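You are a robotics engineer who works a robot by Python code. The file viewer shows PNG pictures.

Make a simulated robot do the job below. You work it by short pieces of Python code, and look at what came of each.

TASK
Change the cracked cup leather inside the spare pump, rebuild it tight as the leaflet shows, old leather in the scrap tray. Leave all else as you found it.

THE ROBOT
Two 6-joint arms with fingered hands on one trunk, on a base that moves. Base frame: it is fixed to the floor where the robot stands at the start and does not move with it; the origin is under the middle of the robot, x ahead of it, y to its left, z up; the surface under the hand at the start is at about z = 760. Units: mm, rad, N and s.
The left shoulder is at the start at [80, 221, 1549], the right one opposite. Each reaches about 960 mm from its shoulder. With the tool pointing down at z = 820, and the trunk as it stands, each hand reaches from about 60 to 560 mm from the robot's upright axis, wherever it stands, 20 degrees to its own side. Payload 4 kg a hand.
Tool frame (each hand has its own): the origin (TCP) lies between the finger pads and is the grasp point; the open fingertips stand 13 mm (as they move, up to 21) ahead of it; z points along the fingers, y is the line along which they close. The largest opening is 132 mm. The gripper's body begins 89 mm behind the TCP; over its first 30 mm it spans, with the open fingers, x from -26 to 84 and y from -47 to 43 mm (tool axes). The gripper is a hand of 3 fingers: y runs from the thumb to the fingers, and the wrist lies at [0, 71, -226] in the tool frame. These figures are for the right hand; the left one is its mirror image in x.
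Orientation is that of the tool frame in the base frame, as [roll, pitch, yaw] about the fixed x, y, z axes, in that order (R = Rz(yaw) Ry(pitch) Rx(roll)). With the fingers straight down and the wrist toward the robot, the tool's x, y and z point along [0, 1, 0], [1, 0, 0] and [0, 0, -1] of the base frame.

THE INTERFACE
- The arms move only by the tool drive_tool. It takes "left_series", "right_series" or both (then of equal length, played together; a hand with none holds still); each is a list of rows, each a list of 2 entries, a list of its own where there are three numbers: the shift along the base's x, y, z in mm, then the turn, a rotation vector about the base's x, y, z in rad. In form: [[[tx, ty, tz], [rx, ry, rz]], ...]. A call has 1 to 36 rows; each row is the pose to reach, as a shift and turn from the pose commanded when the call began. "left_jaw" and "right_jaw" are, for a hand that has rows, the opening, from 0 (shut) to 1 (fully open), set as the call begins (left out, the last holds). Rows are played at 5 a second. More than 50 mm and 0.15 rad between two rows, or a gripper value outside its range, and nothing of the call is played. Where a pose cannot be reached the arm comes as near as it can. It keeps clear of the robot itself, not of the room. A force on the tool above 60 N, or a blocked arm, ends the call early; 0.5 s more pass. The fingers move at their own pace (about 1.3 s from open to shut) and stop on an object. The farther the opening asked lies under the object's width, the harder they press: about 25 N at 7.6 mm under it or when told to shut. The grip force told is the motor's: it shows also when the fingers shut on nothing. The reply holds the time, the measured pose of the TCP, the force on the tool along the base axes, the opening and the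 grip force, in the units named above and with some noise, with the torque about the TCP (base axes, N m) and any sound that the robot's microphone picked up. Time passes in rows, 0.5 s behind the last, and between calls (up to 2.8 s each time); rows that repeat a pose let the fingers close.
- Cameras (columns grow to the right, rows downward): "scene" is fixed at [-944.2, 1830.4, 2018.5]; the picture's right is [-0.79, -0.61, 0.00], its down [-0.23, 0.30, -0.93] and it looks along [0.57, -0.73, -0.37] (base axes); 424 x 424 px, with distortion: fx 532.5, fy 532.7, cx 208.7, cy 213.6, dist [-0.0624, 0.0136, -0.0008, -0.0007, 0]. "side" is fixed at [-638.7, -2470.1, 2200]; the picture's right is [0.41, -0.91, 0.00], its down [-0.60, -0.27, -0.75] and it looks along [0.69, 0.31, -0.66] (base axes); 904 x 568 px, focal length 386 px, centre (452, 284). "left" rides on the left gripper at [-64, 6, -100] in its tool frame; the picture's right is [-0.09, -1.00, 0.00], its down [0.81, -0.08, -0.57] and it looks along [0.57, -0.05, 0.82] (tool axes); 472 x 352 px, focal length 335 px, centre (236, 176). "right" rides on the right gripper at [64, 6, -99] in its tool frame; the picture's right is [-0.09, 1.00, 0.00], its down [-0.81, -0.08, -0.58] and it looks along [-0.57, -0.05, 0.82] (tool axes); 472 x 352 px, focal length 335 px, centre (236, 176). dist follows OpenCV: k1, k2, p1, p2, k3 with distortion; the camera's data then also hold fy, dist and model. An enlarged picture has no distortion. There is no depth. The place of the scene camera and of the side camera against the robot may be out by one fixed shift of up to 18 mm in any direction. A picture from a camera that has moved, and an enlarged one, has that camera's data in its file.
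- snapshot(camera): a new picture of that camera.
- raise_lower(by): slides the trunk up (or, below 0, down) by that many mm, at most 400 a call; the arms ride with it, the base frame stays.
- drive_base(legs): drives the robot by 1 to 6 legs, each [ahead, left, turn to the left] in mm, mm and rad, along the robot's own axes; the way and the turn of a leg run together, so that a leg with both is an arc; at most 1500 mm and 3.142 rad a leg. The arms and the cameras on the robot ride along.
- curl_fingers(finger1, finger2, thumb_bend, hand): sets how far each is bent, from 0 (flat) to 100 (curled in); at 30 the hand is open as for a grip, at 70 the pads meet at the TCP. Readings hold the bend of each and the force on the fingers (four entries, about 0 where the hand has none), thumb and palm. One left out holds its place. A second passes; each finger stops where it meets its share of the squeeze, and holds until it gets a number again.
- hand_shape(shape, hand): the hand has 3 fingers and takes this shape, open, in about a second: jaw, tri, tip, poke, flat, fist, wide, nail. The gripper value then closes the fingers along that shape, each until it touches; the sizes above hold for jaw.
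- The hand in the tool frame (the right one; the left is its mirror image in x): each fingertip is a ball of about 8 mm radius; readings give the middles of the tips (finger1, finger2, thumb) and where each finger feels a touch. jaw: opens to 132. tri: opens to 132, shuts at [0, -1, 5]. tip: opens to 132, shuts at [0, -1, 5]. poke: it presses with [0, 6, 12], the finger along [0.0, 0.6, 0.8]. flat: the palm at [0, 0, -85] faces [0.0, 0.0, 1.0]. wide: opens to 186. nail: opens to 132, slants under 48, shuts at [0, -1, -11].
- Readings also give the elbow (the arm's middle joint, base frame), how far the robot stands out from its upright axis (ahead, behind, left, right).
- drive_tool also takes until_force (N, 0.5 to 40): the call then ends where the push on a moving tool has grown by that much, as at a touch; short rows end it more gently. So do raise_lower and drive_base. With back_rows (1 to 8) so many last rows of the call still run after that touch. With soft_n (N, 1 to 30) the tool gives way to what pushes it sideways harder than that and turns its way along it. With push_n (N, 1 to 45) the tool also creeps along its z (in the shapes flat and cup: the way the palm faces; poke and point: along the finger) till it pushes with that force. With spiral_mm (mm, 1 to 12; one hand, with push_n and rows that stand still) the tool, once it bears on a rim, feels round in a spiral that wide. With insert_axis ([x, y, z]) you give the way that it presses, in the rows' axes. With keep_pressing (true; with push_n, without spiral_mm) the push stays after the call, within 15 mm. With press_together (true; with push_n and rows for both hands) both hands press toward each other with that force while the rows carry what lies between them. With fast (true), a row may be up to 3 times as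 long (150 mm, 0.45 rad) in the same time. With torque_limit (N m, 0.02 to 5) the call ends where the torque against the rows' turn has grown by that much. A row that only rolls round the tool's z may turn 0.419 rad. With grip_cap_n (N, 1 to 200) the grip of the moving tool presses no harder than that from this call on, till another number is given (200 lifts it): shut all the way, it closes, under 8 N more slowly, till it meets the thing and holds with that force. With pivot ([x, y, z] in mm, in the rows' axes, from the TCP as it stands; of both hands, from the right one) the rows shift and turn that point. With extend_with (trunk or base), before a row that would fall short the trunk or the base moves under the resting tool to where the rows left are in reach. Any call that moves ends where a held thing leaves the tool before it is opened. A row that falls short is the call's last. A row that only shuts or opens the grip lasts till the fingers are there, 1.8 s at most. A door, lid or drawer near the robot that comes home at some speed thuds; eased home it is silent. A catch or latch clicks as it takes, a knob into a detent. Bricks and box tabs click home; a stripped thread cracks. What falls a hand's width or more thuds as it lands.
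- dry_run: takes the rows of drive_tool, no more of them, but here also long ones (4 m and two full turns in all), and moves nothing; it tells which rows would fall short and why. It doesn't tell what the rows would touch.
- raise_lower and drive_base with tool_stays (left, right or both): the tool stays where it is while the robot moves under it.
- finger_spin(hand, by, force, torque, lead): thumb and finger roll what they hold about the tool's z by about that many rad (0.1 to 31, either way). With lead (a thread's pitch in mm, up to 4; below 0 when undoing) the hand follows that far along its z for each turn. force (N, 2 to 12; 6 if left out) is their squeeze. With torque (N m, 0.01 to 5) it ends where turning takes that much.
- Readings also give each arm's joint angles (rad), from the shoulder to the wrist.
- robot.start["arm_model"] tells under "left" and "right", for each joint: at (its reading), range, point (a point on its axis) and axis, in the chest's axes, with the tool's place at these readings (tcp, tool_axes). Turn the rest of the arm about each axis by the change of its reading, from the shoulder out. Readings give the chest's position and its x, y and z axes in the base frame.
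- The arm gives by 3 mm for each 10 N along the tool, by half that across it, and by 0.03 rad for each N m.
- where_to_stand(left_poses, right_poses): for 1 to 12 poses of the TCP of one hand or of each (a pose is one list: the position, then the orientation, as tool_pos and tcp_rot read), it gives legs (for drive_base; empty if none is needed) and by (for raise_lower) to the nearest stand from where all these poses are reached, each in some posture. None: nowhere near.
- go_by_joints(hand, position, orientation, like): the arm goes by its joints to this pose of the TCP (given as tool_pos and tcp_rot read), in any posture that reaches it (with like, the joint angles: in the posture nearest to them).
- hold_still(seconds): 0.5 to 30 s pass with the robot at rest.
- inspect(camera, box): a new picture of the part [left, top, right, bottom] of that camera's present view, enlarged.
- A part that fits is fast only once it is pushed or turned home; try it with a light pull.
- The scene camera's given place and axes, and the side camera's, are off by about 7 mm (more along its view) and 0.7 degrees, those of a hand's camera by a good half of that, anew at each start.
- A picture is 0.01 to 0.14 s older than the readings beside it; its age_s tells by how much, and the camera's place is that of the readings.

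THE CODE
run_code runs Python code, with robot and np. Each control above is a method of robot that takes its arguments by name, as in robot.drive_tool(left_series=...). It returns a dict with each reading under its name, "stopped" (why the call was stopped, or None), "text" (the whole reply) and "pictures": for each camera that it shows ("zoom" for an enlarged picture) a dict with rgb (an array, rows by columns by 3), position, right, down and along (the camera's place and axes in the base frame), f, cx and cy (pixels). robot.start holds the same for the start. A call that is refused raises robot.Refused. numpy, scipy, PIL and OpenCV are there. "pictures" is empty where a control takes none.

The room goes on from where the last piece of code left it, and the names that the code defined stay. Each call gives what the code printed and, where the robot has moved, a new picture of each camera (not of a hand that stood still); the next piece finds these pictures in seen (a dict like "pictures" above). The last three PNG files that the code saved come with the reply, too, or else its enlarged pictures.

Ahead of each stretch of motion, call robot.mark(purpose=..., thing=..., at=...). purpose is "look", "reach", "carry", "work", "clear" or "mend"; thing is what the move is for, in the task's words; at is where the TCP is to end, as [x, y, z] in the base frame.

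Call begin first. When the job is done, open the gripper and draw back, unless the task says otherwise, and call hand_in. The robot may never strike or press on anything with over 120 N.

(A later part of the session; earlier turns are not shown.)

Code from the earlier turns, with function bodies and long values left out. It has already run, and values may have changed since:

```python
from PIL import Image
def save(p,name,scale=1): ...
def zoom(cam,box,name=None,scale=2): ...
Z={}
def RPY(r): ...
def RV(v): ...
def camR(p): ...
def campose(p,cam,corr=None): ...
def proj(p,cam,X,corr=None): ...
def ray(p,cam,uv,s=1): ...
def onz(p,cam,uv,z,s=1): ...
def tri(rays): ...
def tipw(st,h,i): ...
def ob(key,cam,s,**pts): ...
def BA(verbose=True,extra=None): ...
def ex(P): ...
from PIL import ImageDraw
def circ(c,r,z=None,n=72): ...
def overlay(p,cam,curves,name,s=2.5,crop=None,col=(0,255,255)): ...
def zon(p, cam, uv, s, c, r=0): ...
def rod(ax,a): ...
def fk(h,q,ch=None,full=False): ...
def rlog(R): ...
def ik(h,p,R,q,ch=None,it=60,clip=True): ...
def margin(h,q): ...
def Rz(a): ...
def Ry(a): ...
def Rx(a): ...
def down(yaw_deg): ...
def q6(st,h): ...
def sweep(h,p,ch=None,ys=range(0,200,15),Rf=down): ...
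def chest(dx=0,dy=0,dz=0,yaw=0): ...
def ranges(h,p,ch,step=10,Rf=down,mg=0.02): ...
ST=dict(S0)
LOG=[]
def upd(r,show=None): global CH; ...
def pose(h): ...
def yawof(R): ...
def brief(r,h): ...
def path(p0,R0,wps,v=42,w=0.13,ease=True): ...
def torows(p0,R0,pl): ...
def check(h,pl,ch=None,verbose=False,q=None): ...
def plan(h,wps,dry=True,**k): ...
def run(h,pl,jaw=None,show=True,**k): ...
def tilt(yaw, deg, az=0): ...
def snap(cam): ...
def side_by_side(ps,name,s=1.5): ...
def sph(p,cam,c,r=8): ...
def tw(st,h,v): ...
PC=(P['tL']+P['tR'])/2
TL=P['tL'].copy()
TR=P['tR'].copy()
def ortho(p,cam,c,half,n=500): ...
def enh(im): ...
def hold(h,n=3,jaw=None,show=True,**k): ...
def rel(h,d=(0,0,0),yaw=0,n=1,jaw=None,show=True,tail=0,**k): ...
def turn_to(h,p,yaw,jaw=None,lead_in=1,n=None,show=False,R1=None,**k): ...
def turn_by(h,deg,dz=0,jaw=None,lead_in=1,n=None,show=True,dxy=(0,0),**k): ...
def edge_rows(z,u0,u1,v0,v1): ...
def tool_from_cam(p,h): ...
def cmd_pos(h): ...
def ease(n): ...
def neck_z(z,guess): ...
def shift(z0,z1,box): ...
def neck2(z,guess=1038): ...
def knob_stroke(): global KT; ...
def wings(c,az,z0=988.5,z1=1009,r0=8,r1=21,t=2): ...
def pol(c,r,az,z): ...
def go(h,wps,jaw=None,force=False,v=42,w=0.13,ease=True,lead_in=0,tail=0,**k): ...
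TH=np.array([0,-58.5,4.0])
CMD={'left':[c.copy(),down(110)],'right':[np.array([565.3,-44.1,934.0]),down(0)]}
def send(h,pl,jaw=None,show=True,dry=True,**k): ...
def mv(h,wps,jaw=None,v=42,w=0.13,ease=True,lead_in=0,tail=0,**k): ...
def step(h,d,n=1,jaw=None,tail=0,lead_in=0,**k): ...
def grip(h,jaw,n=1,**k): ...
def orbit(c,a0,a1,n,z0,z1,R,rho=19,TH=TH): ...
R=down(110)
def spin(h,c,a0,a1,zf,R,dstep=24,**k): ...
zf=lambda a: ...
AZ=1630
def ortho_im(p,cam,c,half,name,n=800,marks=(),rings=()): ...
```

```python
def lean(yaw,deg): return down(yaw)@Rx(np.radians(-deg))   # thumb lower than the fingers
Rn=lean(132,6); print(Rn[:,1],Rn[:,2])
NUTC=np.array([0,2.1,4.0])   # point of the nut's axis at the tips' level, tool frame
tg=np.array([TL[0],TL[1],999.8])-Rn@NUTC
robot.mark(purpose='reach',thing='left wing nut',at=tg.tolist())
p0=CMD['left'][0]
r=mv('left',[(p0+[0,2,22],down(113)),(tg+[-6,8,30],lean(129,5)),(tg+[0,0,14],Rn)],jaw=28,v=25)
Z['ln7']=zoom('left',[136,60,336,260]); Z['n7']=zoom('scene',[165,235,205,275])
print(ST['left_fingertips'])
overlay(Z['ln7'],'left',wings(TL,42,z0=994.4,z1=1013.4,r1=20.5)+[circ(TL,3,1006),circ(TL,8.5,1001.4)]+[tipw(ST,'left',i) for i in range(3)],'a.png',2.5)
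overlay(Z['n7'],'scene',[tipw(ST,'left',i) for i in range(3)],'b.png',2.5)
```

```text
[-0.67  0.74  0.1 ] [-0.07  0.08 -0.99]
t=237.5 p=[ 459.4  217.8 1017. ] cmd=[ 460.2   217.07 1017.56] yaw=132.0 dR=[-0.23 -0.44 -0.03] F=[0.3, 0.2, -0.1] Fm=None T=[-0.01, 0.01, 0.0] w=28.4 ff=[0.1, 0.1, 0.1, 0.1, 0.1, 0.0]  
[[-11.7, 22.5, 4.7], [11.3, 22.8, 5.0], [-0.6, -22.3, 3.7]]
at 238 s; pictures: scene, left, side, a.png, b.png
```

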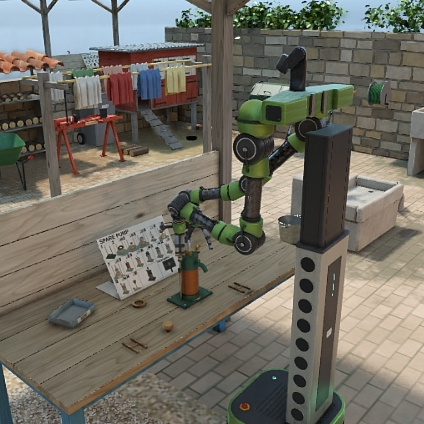

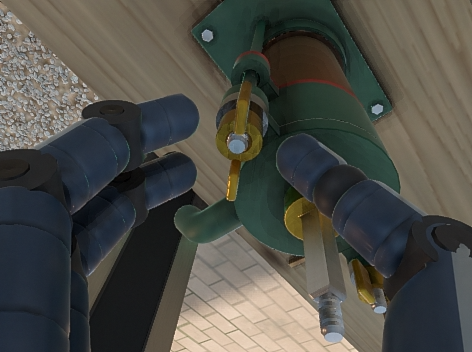

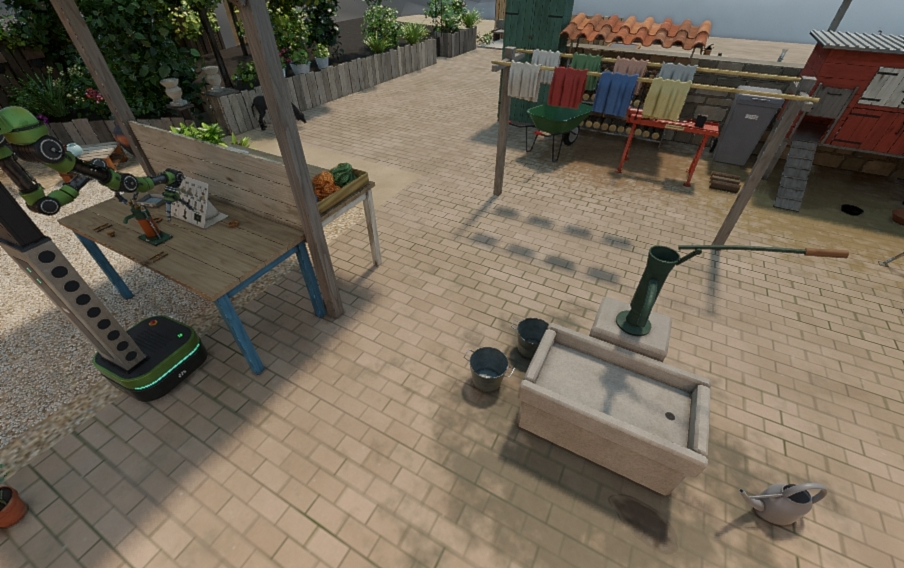

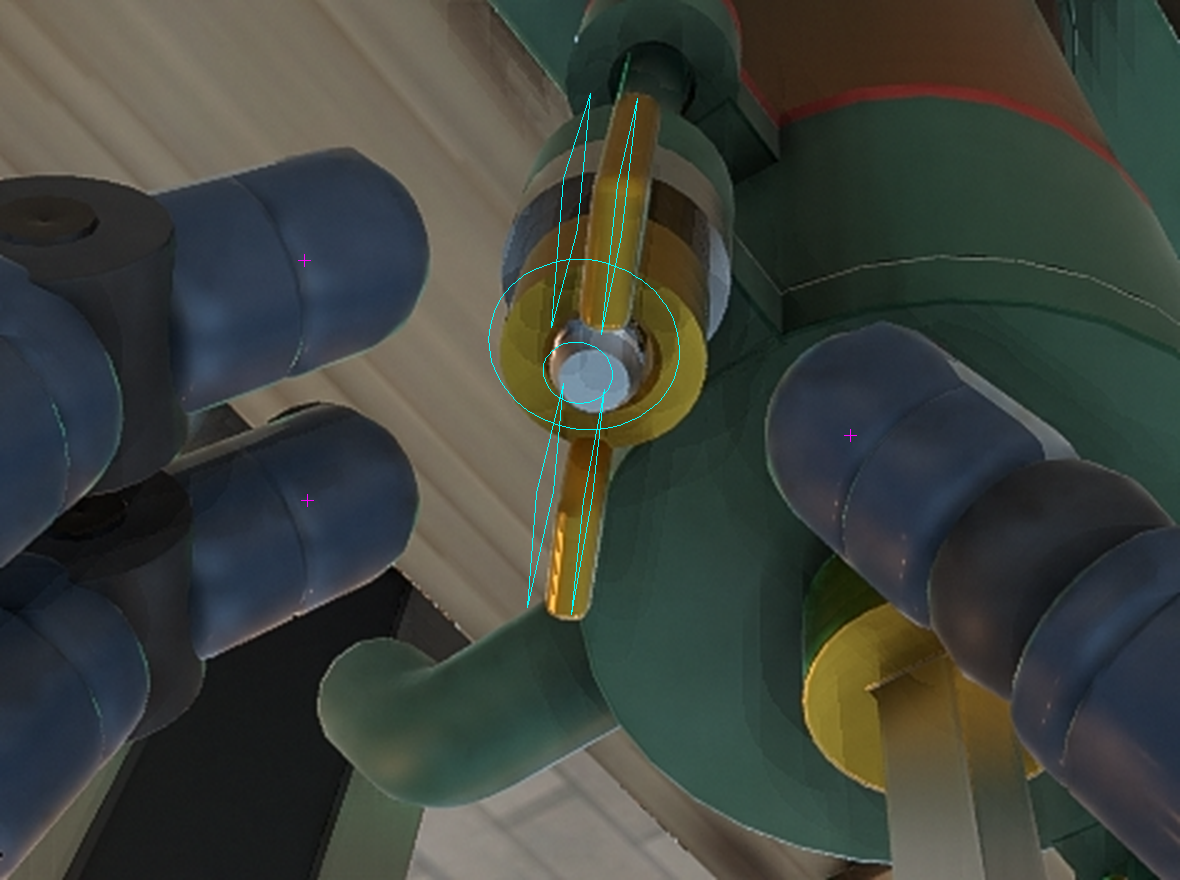

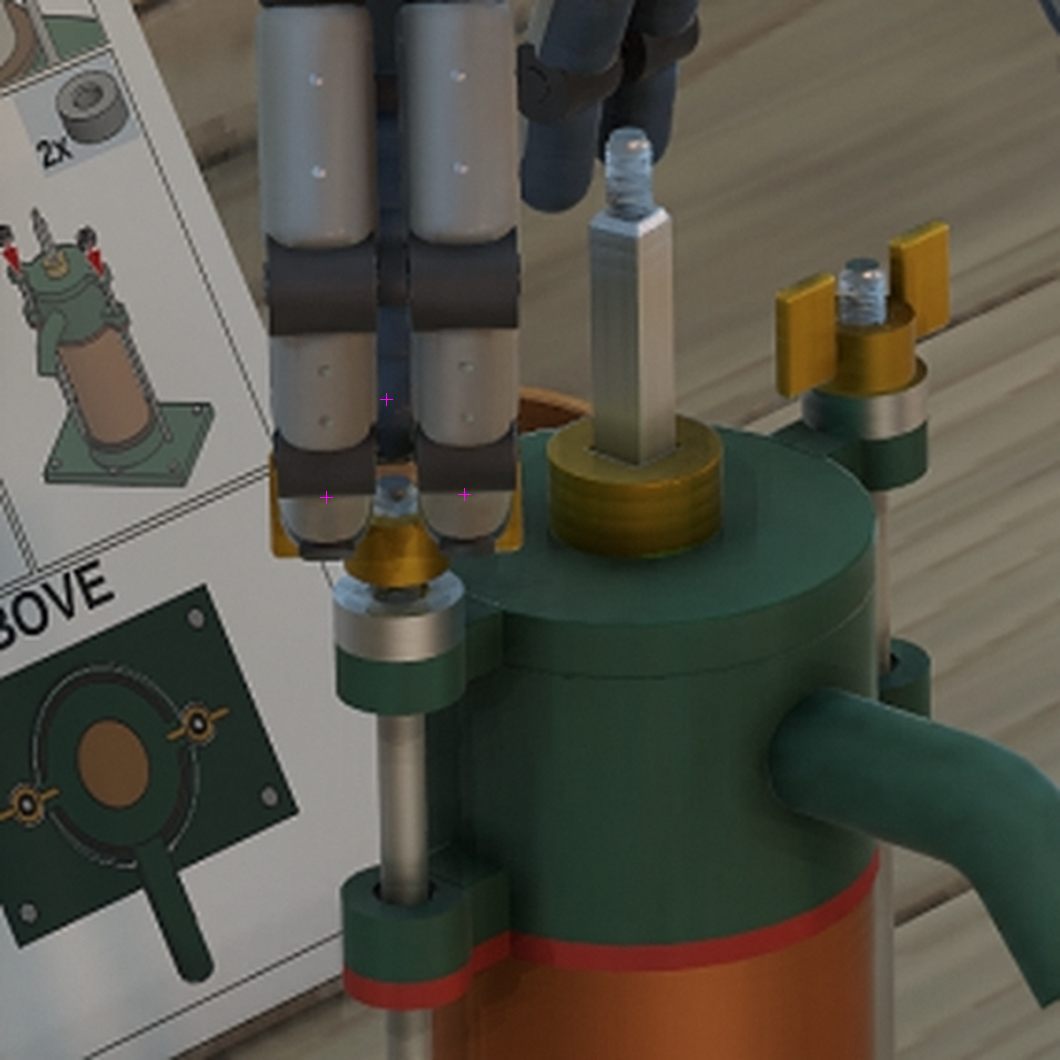

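```python
S_ln7=dict(ST)
r=mv('left',[(tg,Rn)],v=10)
r=grip('left',0,grip_cap_n=9); print(ST['left_fingertips'])
Z['ln8']=zoom('left',[136,60,336,260]); S_ln8=dict(ST); NUT_L_AT=(CMD['left'][0].copy(),Rn)
robot.mark(purpose='carry',thing='left wing nut',at=(tg+[0,0,24]).tolist())
r=step('left',[0,0,24],n=5,until_force=4); print(ST['left_fingertips'])
Z['ln9']=zoom('left',[136,60,336,260]); Z['n9']=zoom('scene',[160,228,200,268],'b.png',2.2); S_ln9=dict(ST)
side_by_side([Z['ln8'],Z['ln9']],'a.png',1.7)
```

```text
t=238.6 p=[ 459.8  217.1 1003.9] cmd=[ 460.2   217.07 1003.56] yaw=131.9 dR=[-0.27 -0.4  -0.08] F=[0.3, -0.5, 1.0] Fm=None T=[0.01, 0.02, -0.01] w=28.3 ff=[0.0, 0.0, 0.0, 0.0, 0.0, 0.0]  
t=240.0 p=[ 460.4  216.  1003.8] cmd=[ 460.2   217.07 1003.56] yaw=131.9 dR=[-0.27 -0.4  -0.08] F=[1.2, 0.9, 1.0] Fm=[-0.01, -0.27, 0.11] T=[0.04, 0.01, 0.0] w=8.1 ff=[3.3, 2.1, 0.0, 0.0, 5.2, 0.1]  
[[-11.9, 13.2, 6.2], [11.7, 11.0, 4.8], [0.1, -14.3, 3.9]]
t=241.5 p=[ 460.   217.6 1026.4] cmd=[ 460.2   217.07 1027.56] yaw=131.9 dR=[-0.23 -0.44 -0.08] F=[0.3, -0.1, -0.2] Fm=None T=[-0.03, -0.01, 0.04] w=9.1 ff=[4.1, 2.8, 0.1, 0.0, 5.8, 0.0]  
[[-12.2, 12.6, 5.4], [12.1, 10.3, 4.9], [0.1, -14.3, 3.9]]
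at 241 s; pictures: scene, left, side, b.png, a.png
```

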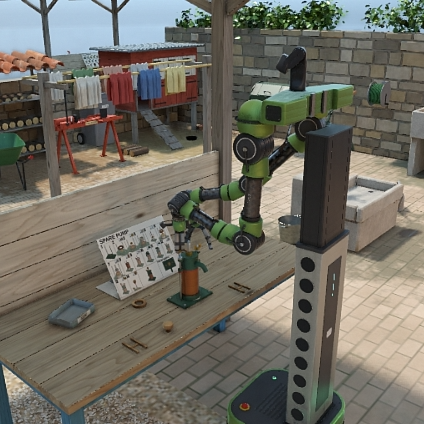

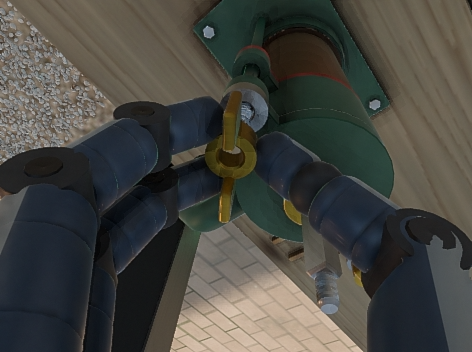

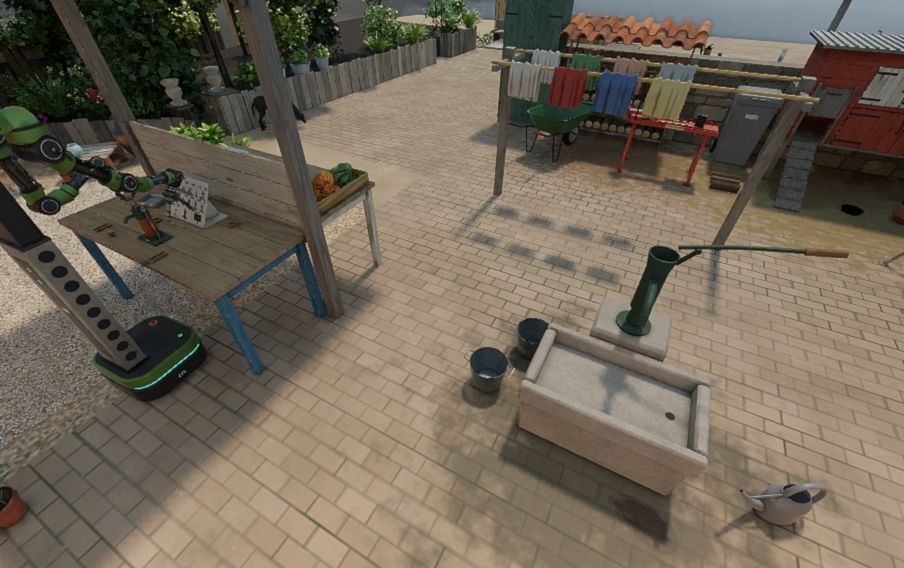

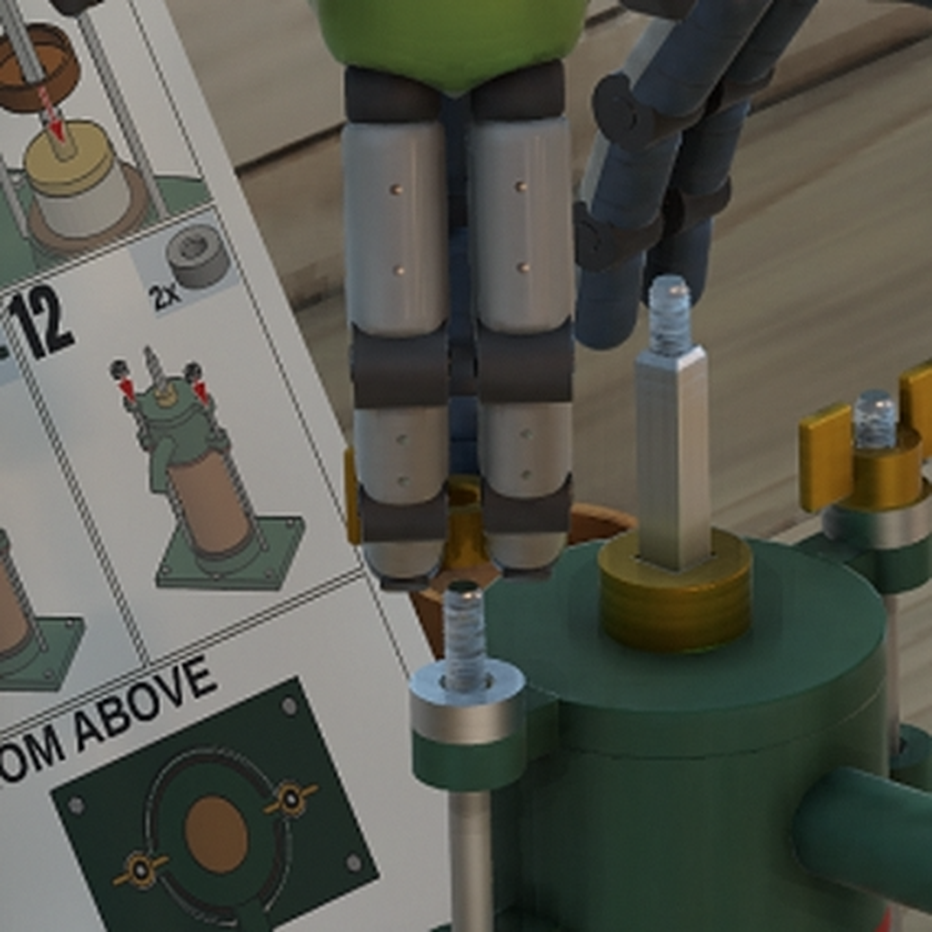

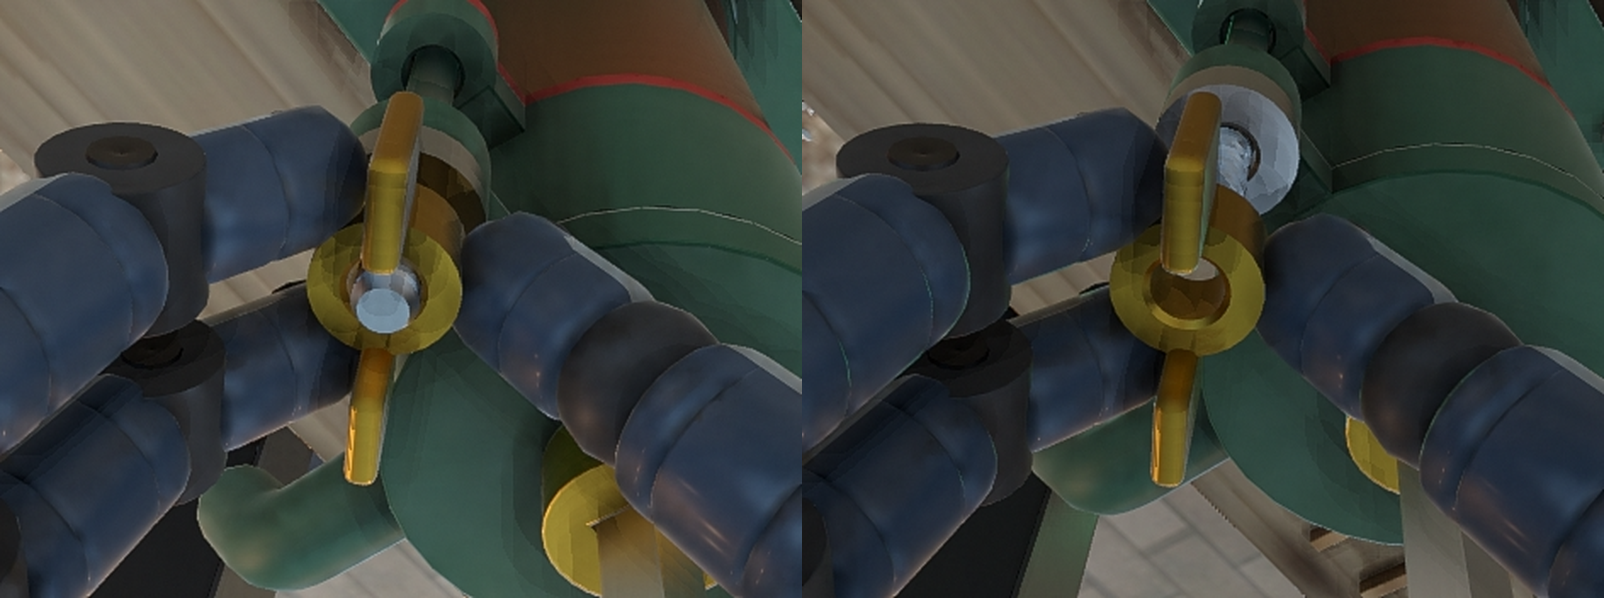

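```python
TZ=759.2
spot=np.array([347,345,0.])
robot.mark(purpose='carry',thing='left wing nut',at=[347,345,772])
r=mv('left',[([430,265,1022],Rn),([362,335,880],Rn),([347,345,783],Rn)])
r=step('left',[0,0,-15],n=8,until_force=2.5)
Z['ln10']=zoom('left',[136,60,336,260]); side_by_side([Z['ln9'],Z['ln10']],'a.png',1.7)
Z['n10']=zoom('side',[95,205,145,245],'b.png',1.2)
```

```text
t=244.0 p=[343.4 342.9 780.1] cmd=[347. 345. 783.] yaw=131.9 dR=[-0.27 -0.4  -0.08] F=[-0.7, 0.3, -0.1] Fm=None T=[-0.01, -0.01, 0.0] w=8.5 ff=[4.8, 2.5, 0.0, 0.0, 5.7, 0.0]  
t=245.5 p=[345.6 344.8 776.2] cmd=[347.21 345.04 777.21] yaw=131.9 dR=[-0.27 -0.4  -0.08] F=[0.1, -0.5, -0.9] Fm=None T=[-0.03, 0.0, 0.0] w=9.5 ff=[5.8, 2.9, 0.1, 0.1, 6.8, 0.1] STOP stopped in row 5 (left hand): the force on the tool changed by as much
at 246 s; pictures: scene, left, side, a.png, b.png
```

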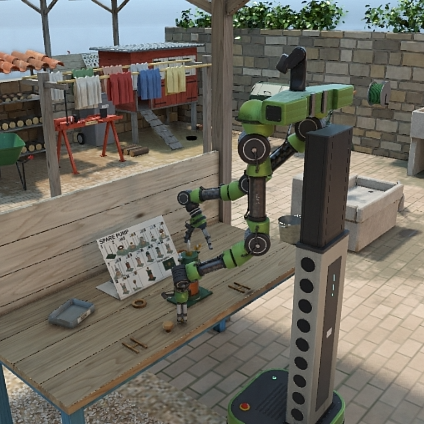

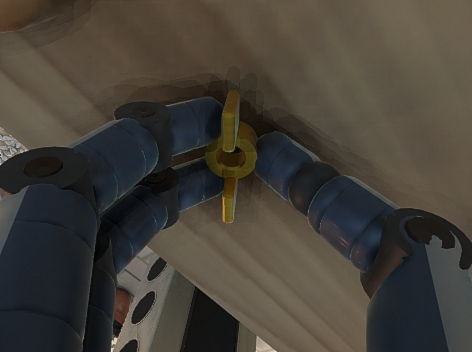

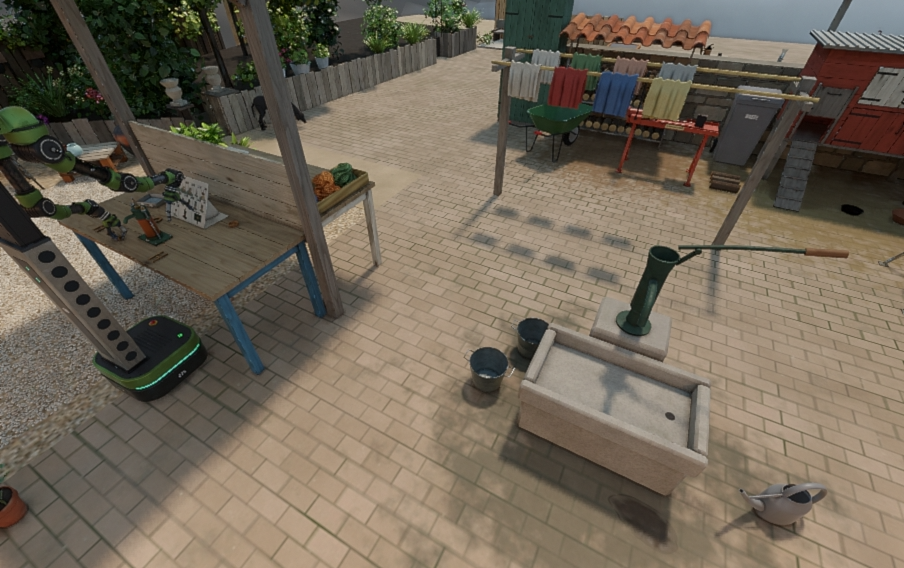

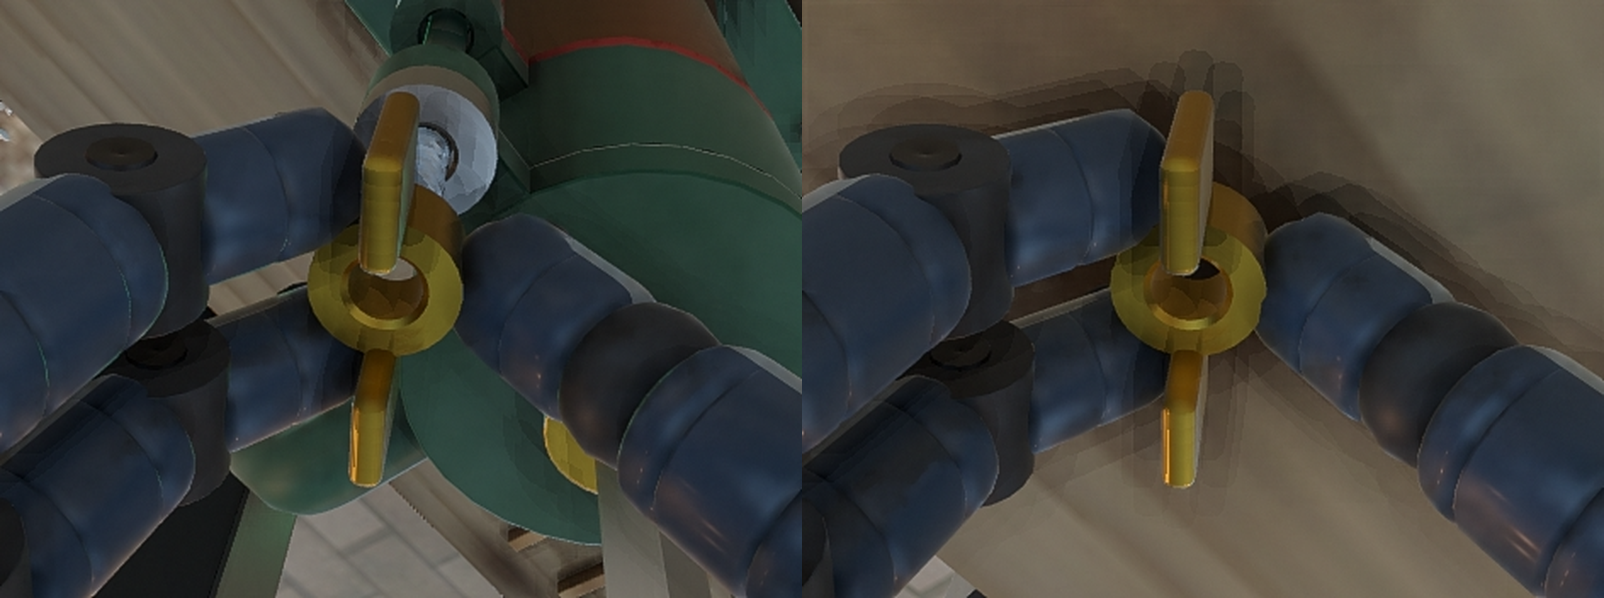

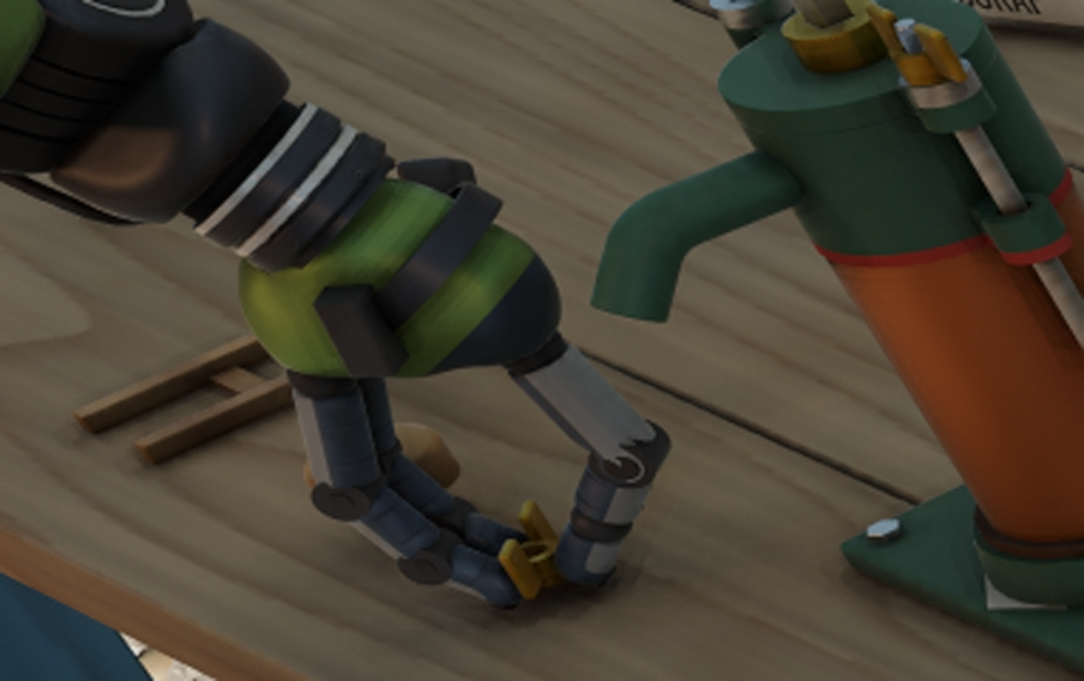

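```python
print(LOG[-1]['text'])
pn=pose('left')[0]+Rn@np.array([0,2.1,4.0])
Z['n11']=zoom('side',[112,228,124,238]); Z['n12']=zoom('scene',[172,308,192,328])
cv=[circ(pn,8.5,TZ),circ(pn,8.5,TZ+10)]+wings(pn,42,z0=TZ+3,z1=TZ+22,r1=20.5)+[tipw(ST,'left',i) for i in range(3)]
overlay(Z['n11'],'side',cv,'a.png',2,crop=(600,250,1300,900)); overlay(Z['n12'],'scene',cv,'b.png',3)
save(Z['ln10'],'c.png',2.5)
```

```text
t: 245.5
left_tool_pos: [345.6, 344.8, 776.2]
left_tcp_rot: [3.045, 0.002, -2.41]
left_contact_force: [0.1, -0.5, -0.9]
left_torque: [-0.03, 0.0, 0.0]
left_grip_width: 9.5
left_gripper_force: 7.9
left_shape: tip
left_bend: [68.0, 69.0, 67.0]
left_finger forces: [5.8, 2.9, 0.1, 0.1, 6.8, 0.1]
left_fingertips: [[-11.9, 11.8, 4.8], [12.1, 10.3, 4.9], [0.4, -13.0, 4.1]]
left_touch: [[-7.3, 8.6, 3.7], [7.8, 7.1, 4.5], [-1.5, -7.1, 3.7]]
left_joint angles: [0.604, -0.157, 0.0, 1.34, 0.653, -1.178, 1.442]
left_elbow: [63.6, 207.8, 1172.3]
right_tool_pos: [565.7, -45.0, 932.8]
right_tcp_rot: [-3.14, 0.002, 1.571]
right_contact_force: [1.6, 0.1, -1.1]
right_torque: [0.04, -0.01, 0.01]
right_grip_width: 131.7
right_gripper_force: 0.0
right_shape: jaw
right_bend: [30.0, 30.0, 30.0]
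right_finger forces: [0.0, 0.1, 0.1, 0.1, 0.1, 0.0]
right_fingertips: [[12.0, 73.4, 5.6], [-12.0, 74.0, 5.1], [-0.3, -74.3, 3.3]]
right_joint angles: [-0.307, 0.646, 0.0, 0.705, 0.216, -2.016, 0.333]
right_elbow: [325.3, -141.4, 1274.9]
left joints allow a turn about the tool's z of: [4.887, -1.047]
trunk travel left (down, up): [-802.0, 38.0]
robot x, y, heading: [-0.5, 2.1, 0.001]
stands out: [700.0, 290.0, 446.0, 309.0]
chest position: [3.8, 1.9, 1549.5]
chest axes: [[1.0, 0.0, -0.0024], [0.0, 1.0, -0.0009], [0.0024, 0.0009, 1.0]]
stopped in row 5 (left hand): the force on the tool changed by as much as was asked; the commanded pose now lies on the row's line, as far along as the tool got
at 246 s; pictures: a.png, b.png, c.png
```

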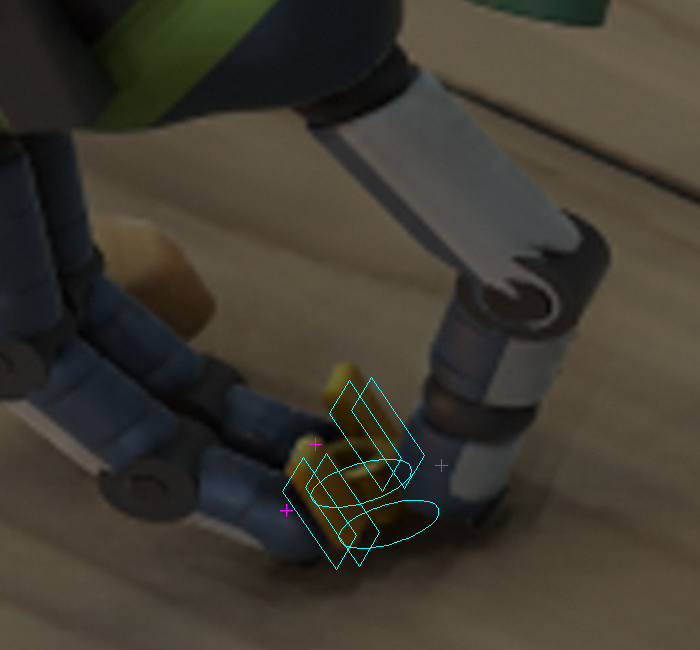

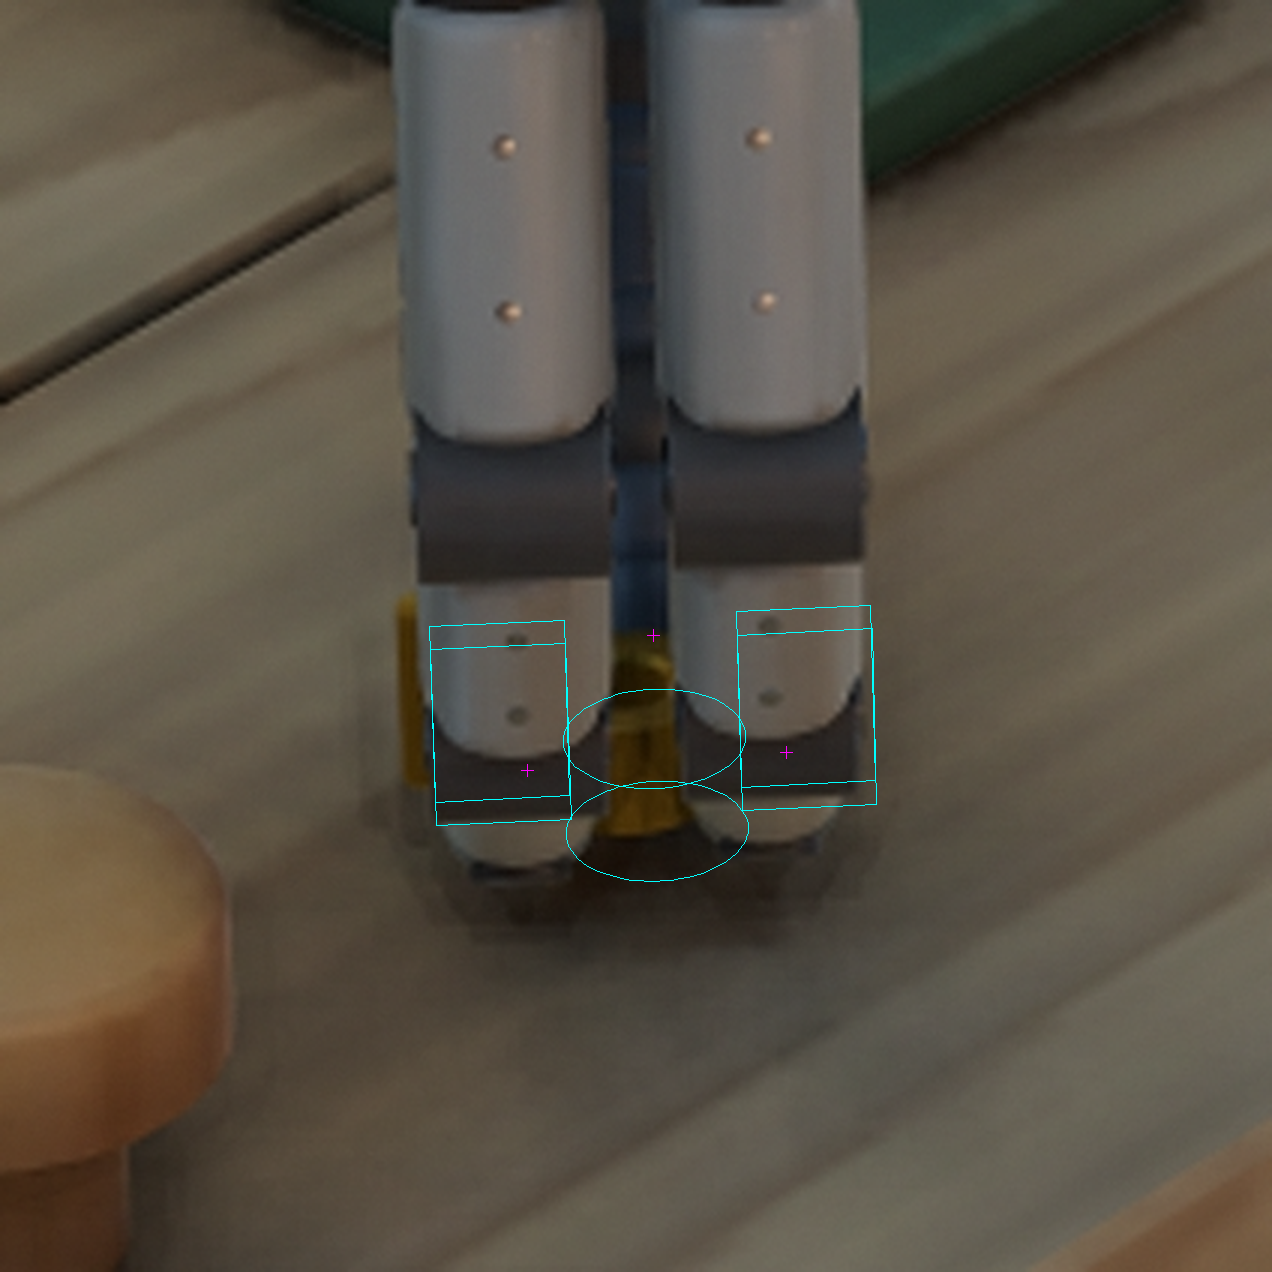

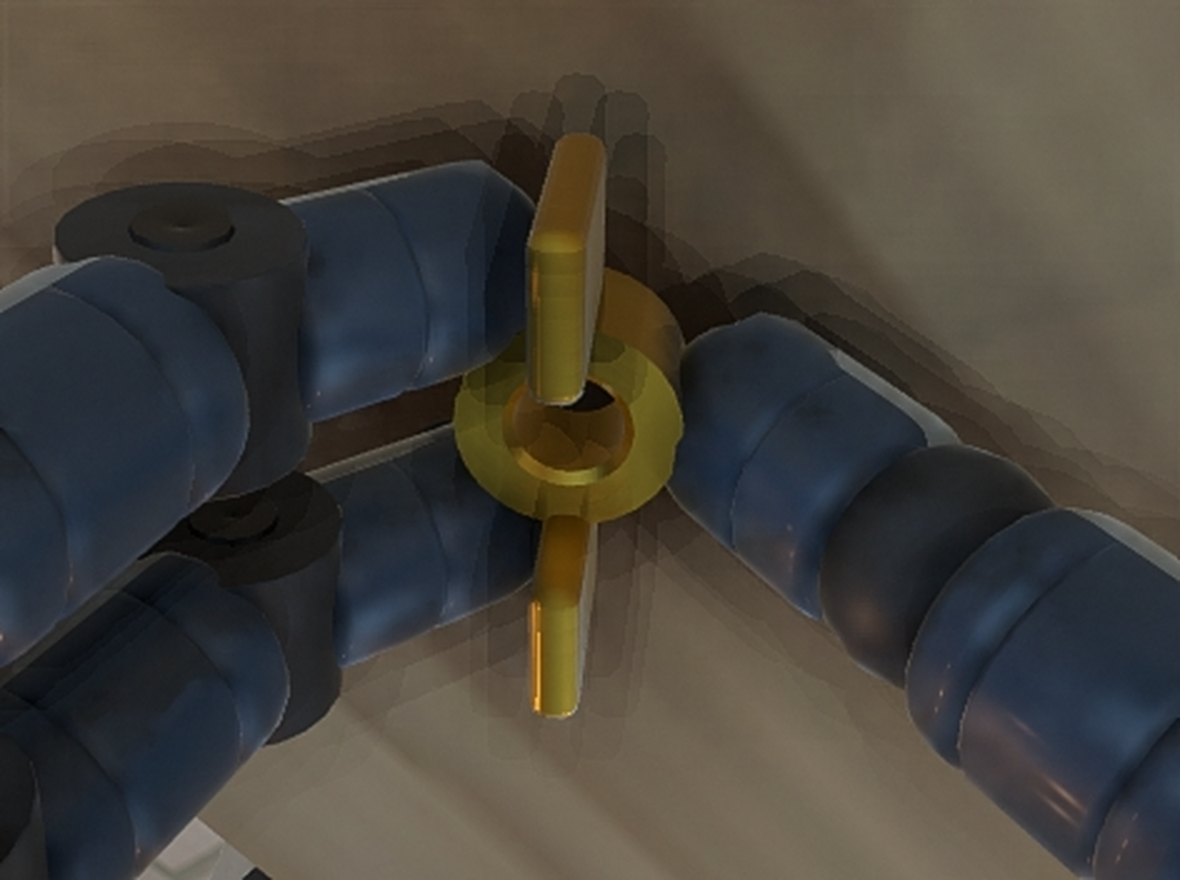

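```python
r=step('left',[0,0,-3],n=2,tail=1); print(ST['left_fingertips'],r.get('left_touch'))
Z['ln11']=zoom('left',[136,60,336,260]); side_by_side([Z['ln10'],Z['ln11']],'a.png',1.7)
```

```text
t=246.6 p=[345.7 344.6 775.8] cmd=[347.21 345.04 774.21] yaw=131.9 dR=[-0.35 -0.47 -0.08] F=[-1.8, -1.4, 4.5] Fm=None T=[-0.05, -0.01, -0.01] w=7.8 ff=[7.1, 4.1, 0.1, 0.0, 13.4, 0.1]  
[[-11.9, 11.8, 4.8], [12.1, 10.3, 4.9], [0.4, -13.0, 4.1]] [[-7.0, 10.4, 4.6], [5.8, 7.4, 5.5], [-0.7, -9.6, 7.6]]
at 247 s; pictures: scene, side, a.png
```

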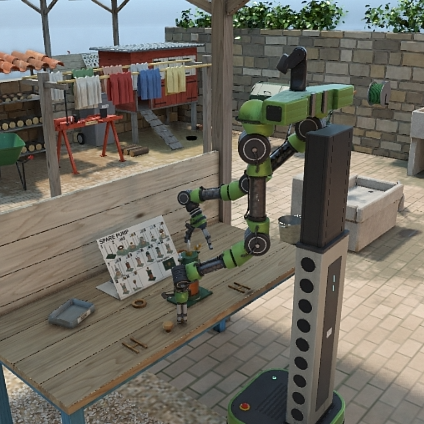

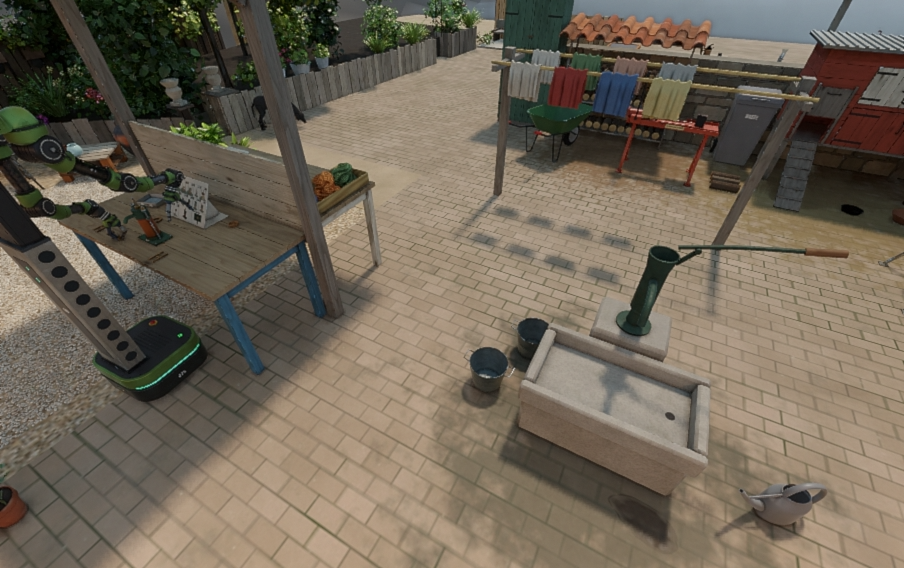

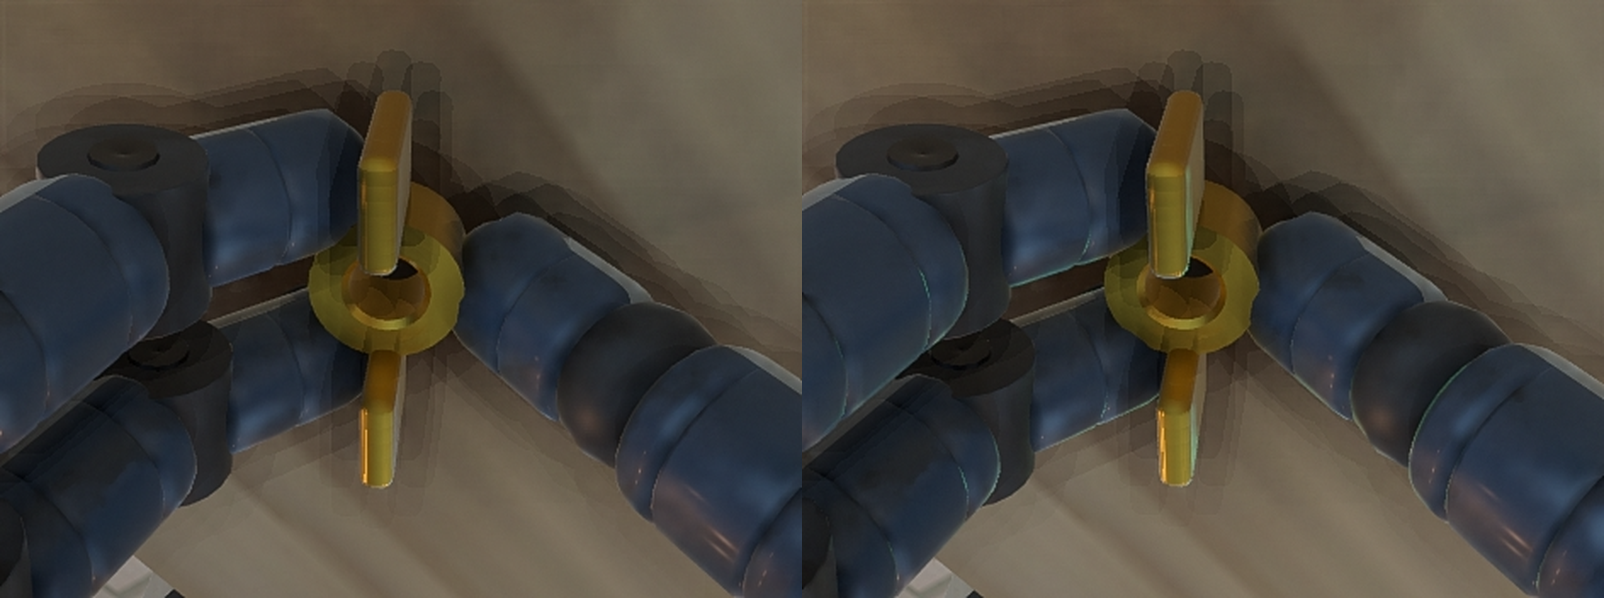

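```python
robot.mark(purpose='clear',thing='left wing nut',at=[347,345,830])
r=step('left',[0,0,1.5],n=1,jaw=17,tail=1)
Z['ln12']=zoom('left',[136,60,336,260]); S_ln12=dict(ST); NUT_L_SET=(CMD['left'][0].copy(),Rn)
side_by_side([Z['ln11'],Z['ln12']],'a.png',1.7)
```

```text
t=247.6 p=[345.8 344.8 775.8] cmd=[347.21 345.04 775.71] yaw=131.9 dR=[-0.35 -0.47 -0.08] F=[-0.6, -0.1, 2.3] Fm=None T=[0.0, -0.02, 0.02] w=16.1 ff=[0.0, 0.1, 0.1, 0.0, 2.2, 0.0]
at 248 s; pictures: scene, left, side, a.png
```

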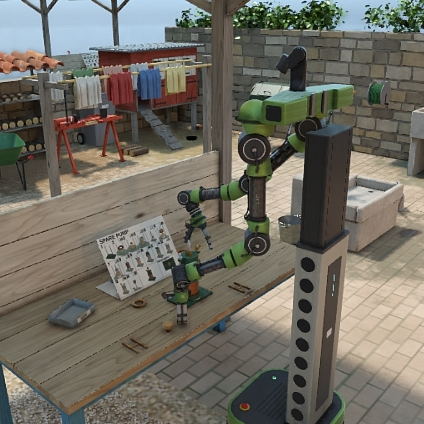

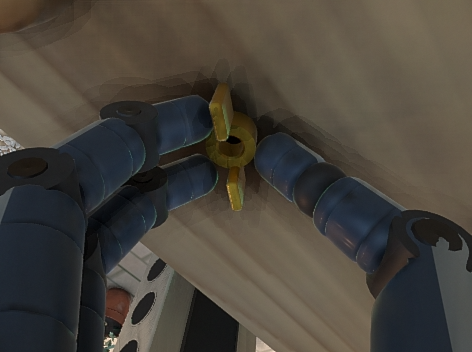

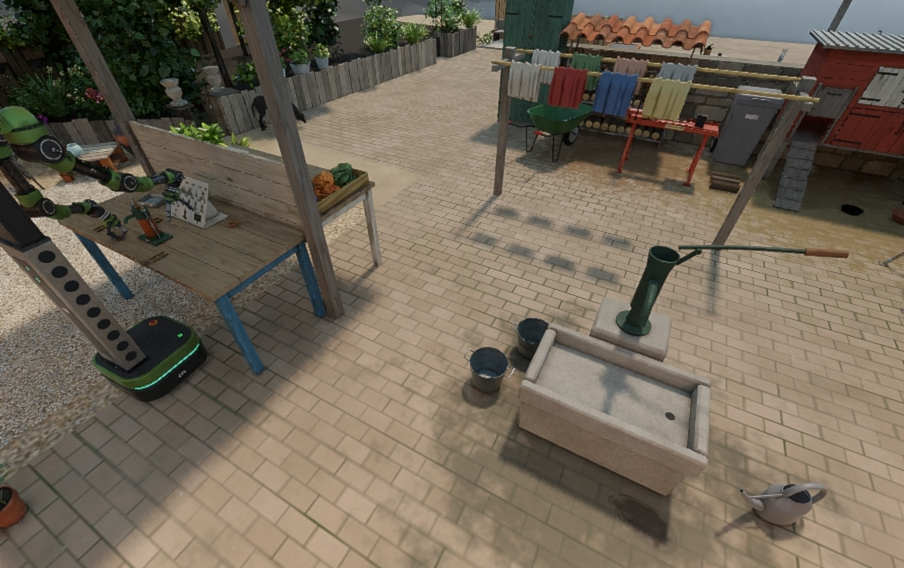

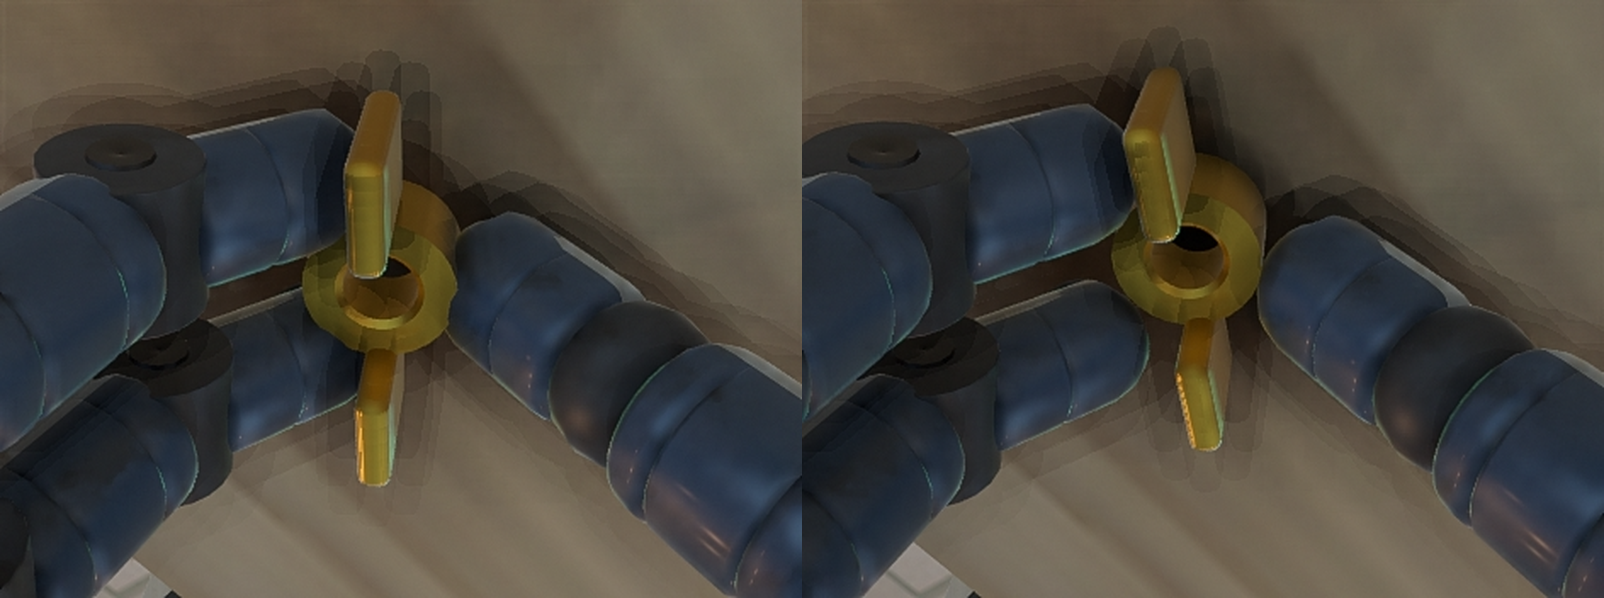

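```python
r=mv('left',[(CMD['left'][0]+[0,0,70],Rn)],jaw=34,v=30)
Z['ln13']=snap('left'); S_ln13=dict(ST)
robot.mark(purpose='reach',thing='right wing nut',at=[392,128,1008])
r=upd(robot.hand_shape(shape='nail',hand='left')); print(ST['left_fingertips'])
R=down(140); hov=pol(TR,19,220,1024)-R@TH
r=mv('left',[([340,320,990],down(136)),([345,195,1040],R),(hov,R)],jaw=100)
print(ST['left_fingertips'],hov)
Z['ln14']=snap('left'); S_ln14=dict(ST)
overlay(Z['ln14'],'left',wings(TR,86.3,r1=20.5,z0=989,z1=1008)+[TR,TL,circ(TR,19,1004),[PC[0],PC[1],1050.5]]+[tipw(ST,'left',i) for i in range(3)],'b.png',2.5)
```

```text
t=249.0 p=[347.3 344.7 845.5] cmd=[347.21 345.04 845.71] yaw=131.9 dR=[-0.27 -0.4  -0.08] F=[0.3, 0.2, -1.8] Fm=None T=[-0.02, -0.02, 0.0] w=34.6 ff=[0.0, 0.0, 0.1, 0.0, 0.1, 0.1]  
[[-12.0, 73.0, 5.5], [12.3, 71.6, 6.0], [-0.3, -73.3, 5.0]]
NOT MOVED left hand would fall short: row 7 (row 7: the arm would meet the robot's body; short by 12.0 mm and 0.0 rad; another posture of the arm reaches the last pose; with extend_with the robot looks for a place from which the rows are in reach)
left fingertips at the last pose, as now bent (base frame): [[343.0, 185.0, 1022.0], [329.0, 165.0, 1022.0], [447.0, 81.0, 1024.0]]
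rows 11 worst margin 0.239 end q [-0.18 -0.29  2.19  0.34 -1.29  2.63]
Traceback (most recent call last):
  File "code44", line 6, in <module>
    r=mv('left',[([340,320,990],down(136)),([345,195,1040],R),(hov,R)],jaw=100)
  File "code33", line 21, in mv
    return send(h,pl,jaw,**k)
  File "code33", line 6, in send
    if 'fall short' in t: print('NOT MOVED',t); check(h,pl); raise RuntimeError('short')
                                                             ^^^^^^^^^^^^^^^^^^^^^^^^^^^
RuntimeError: short
at 250 s; pictures: scene, left, side
```

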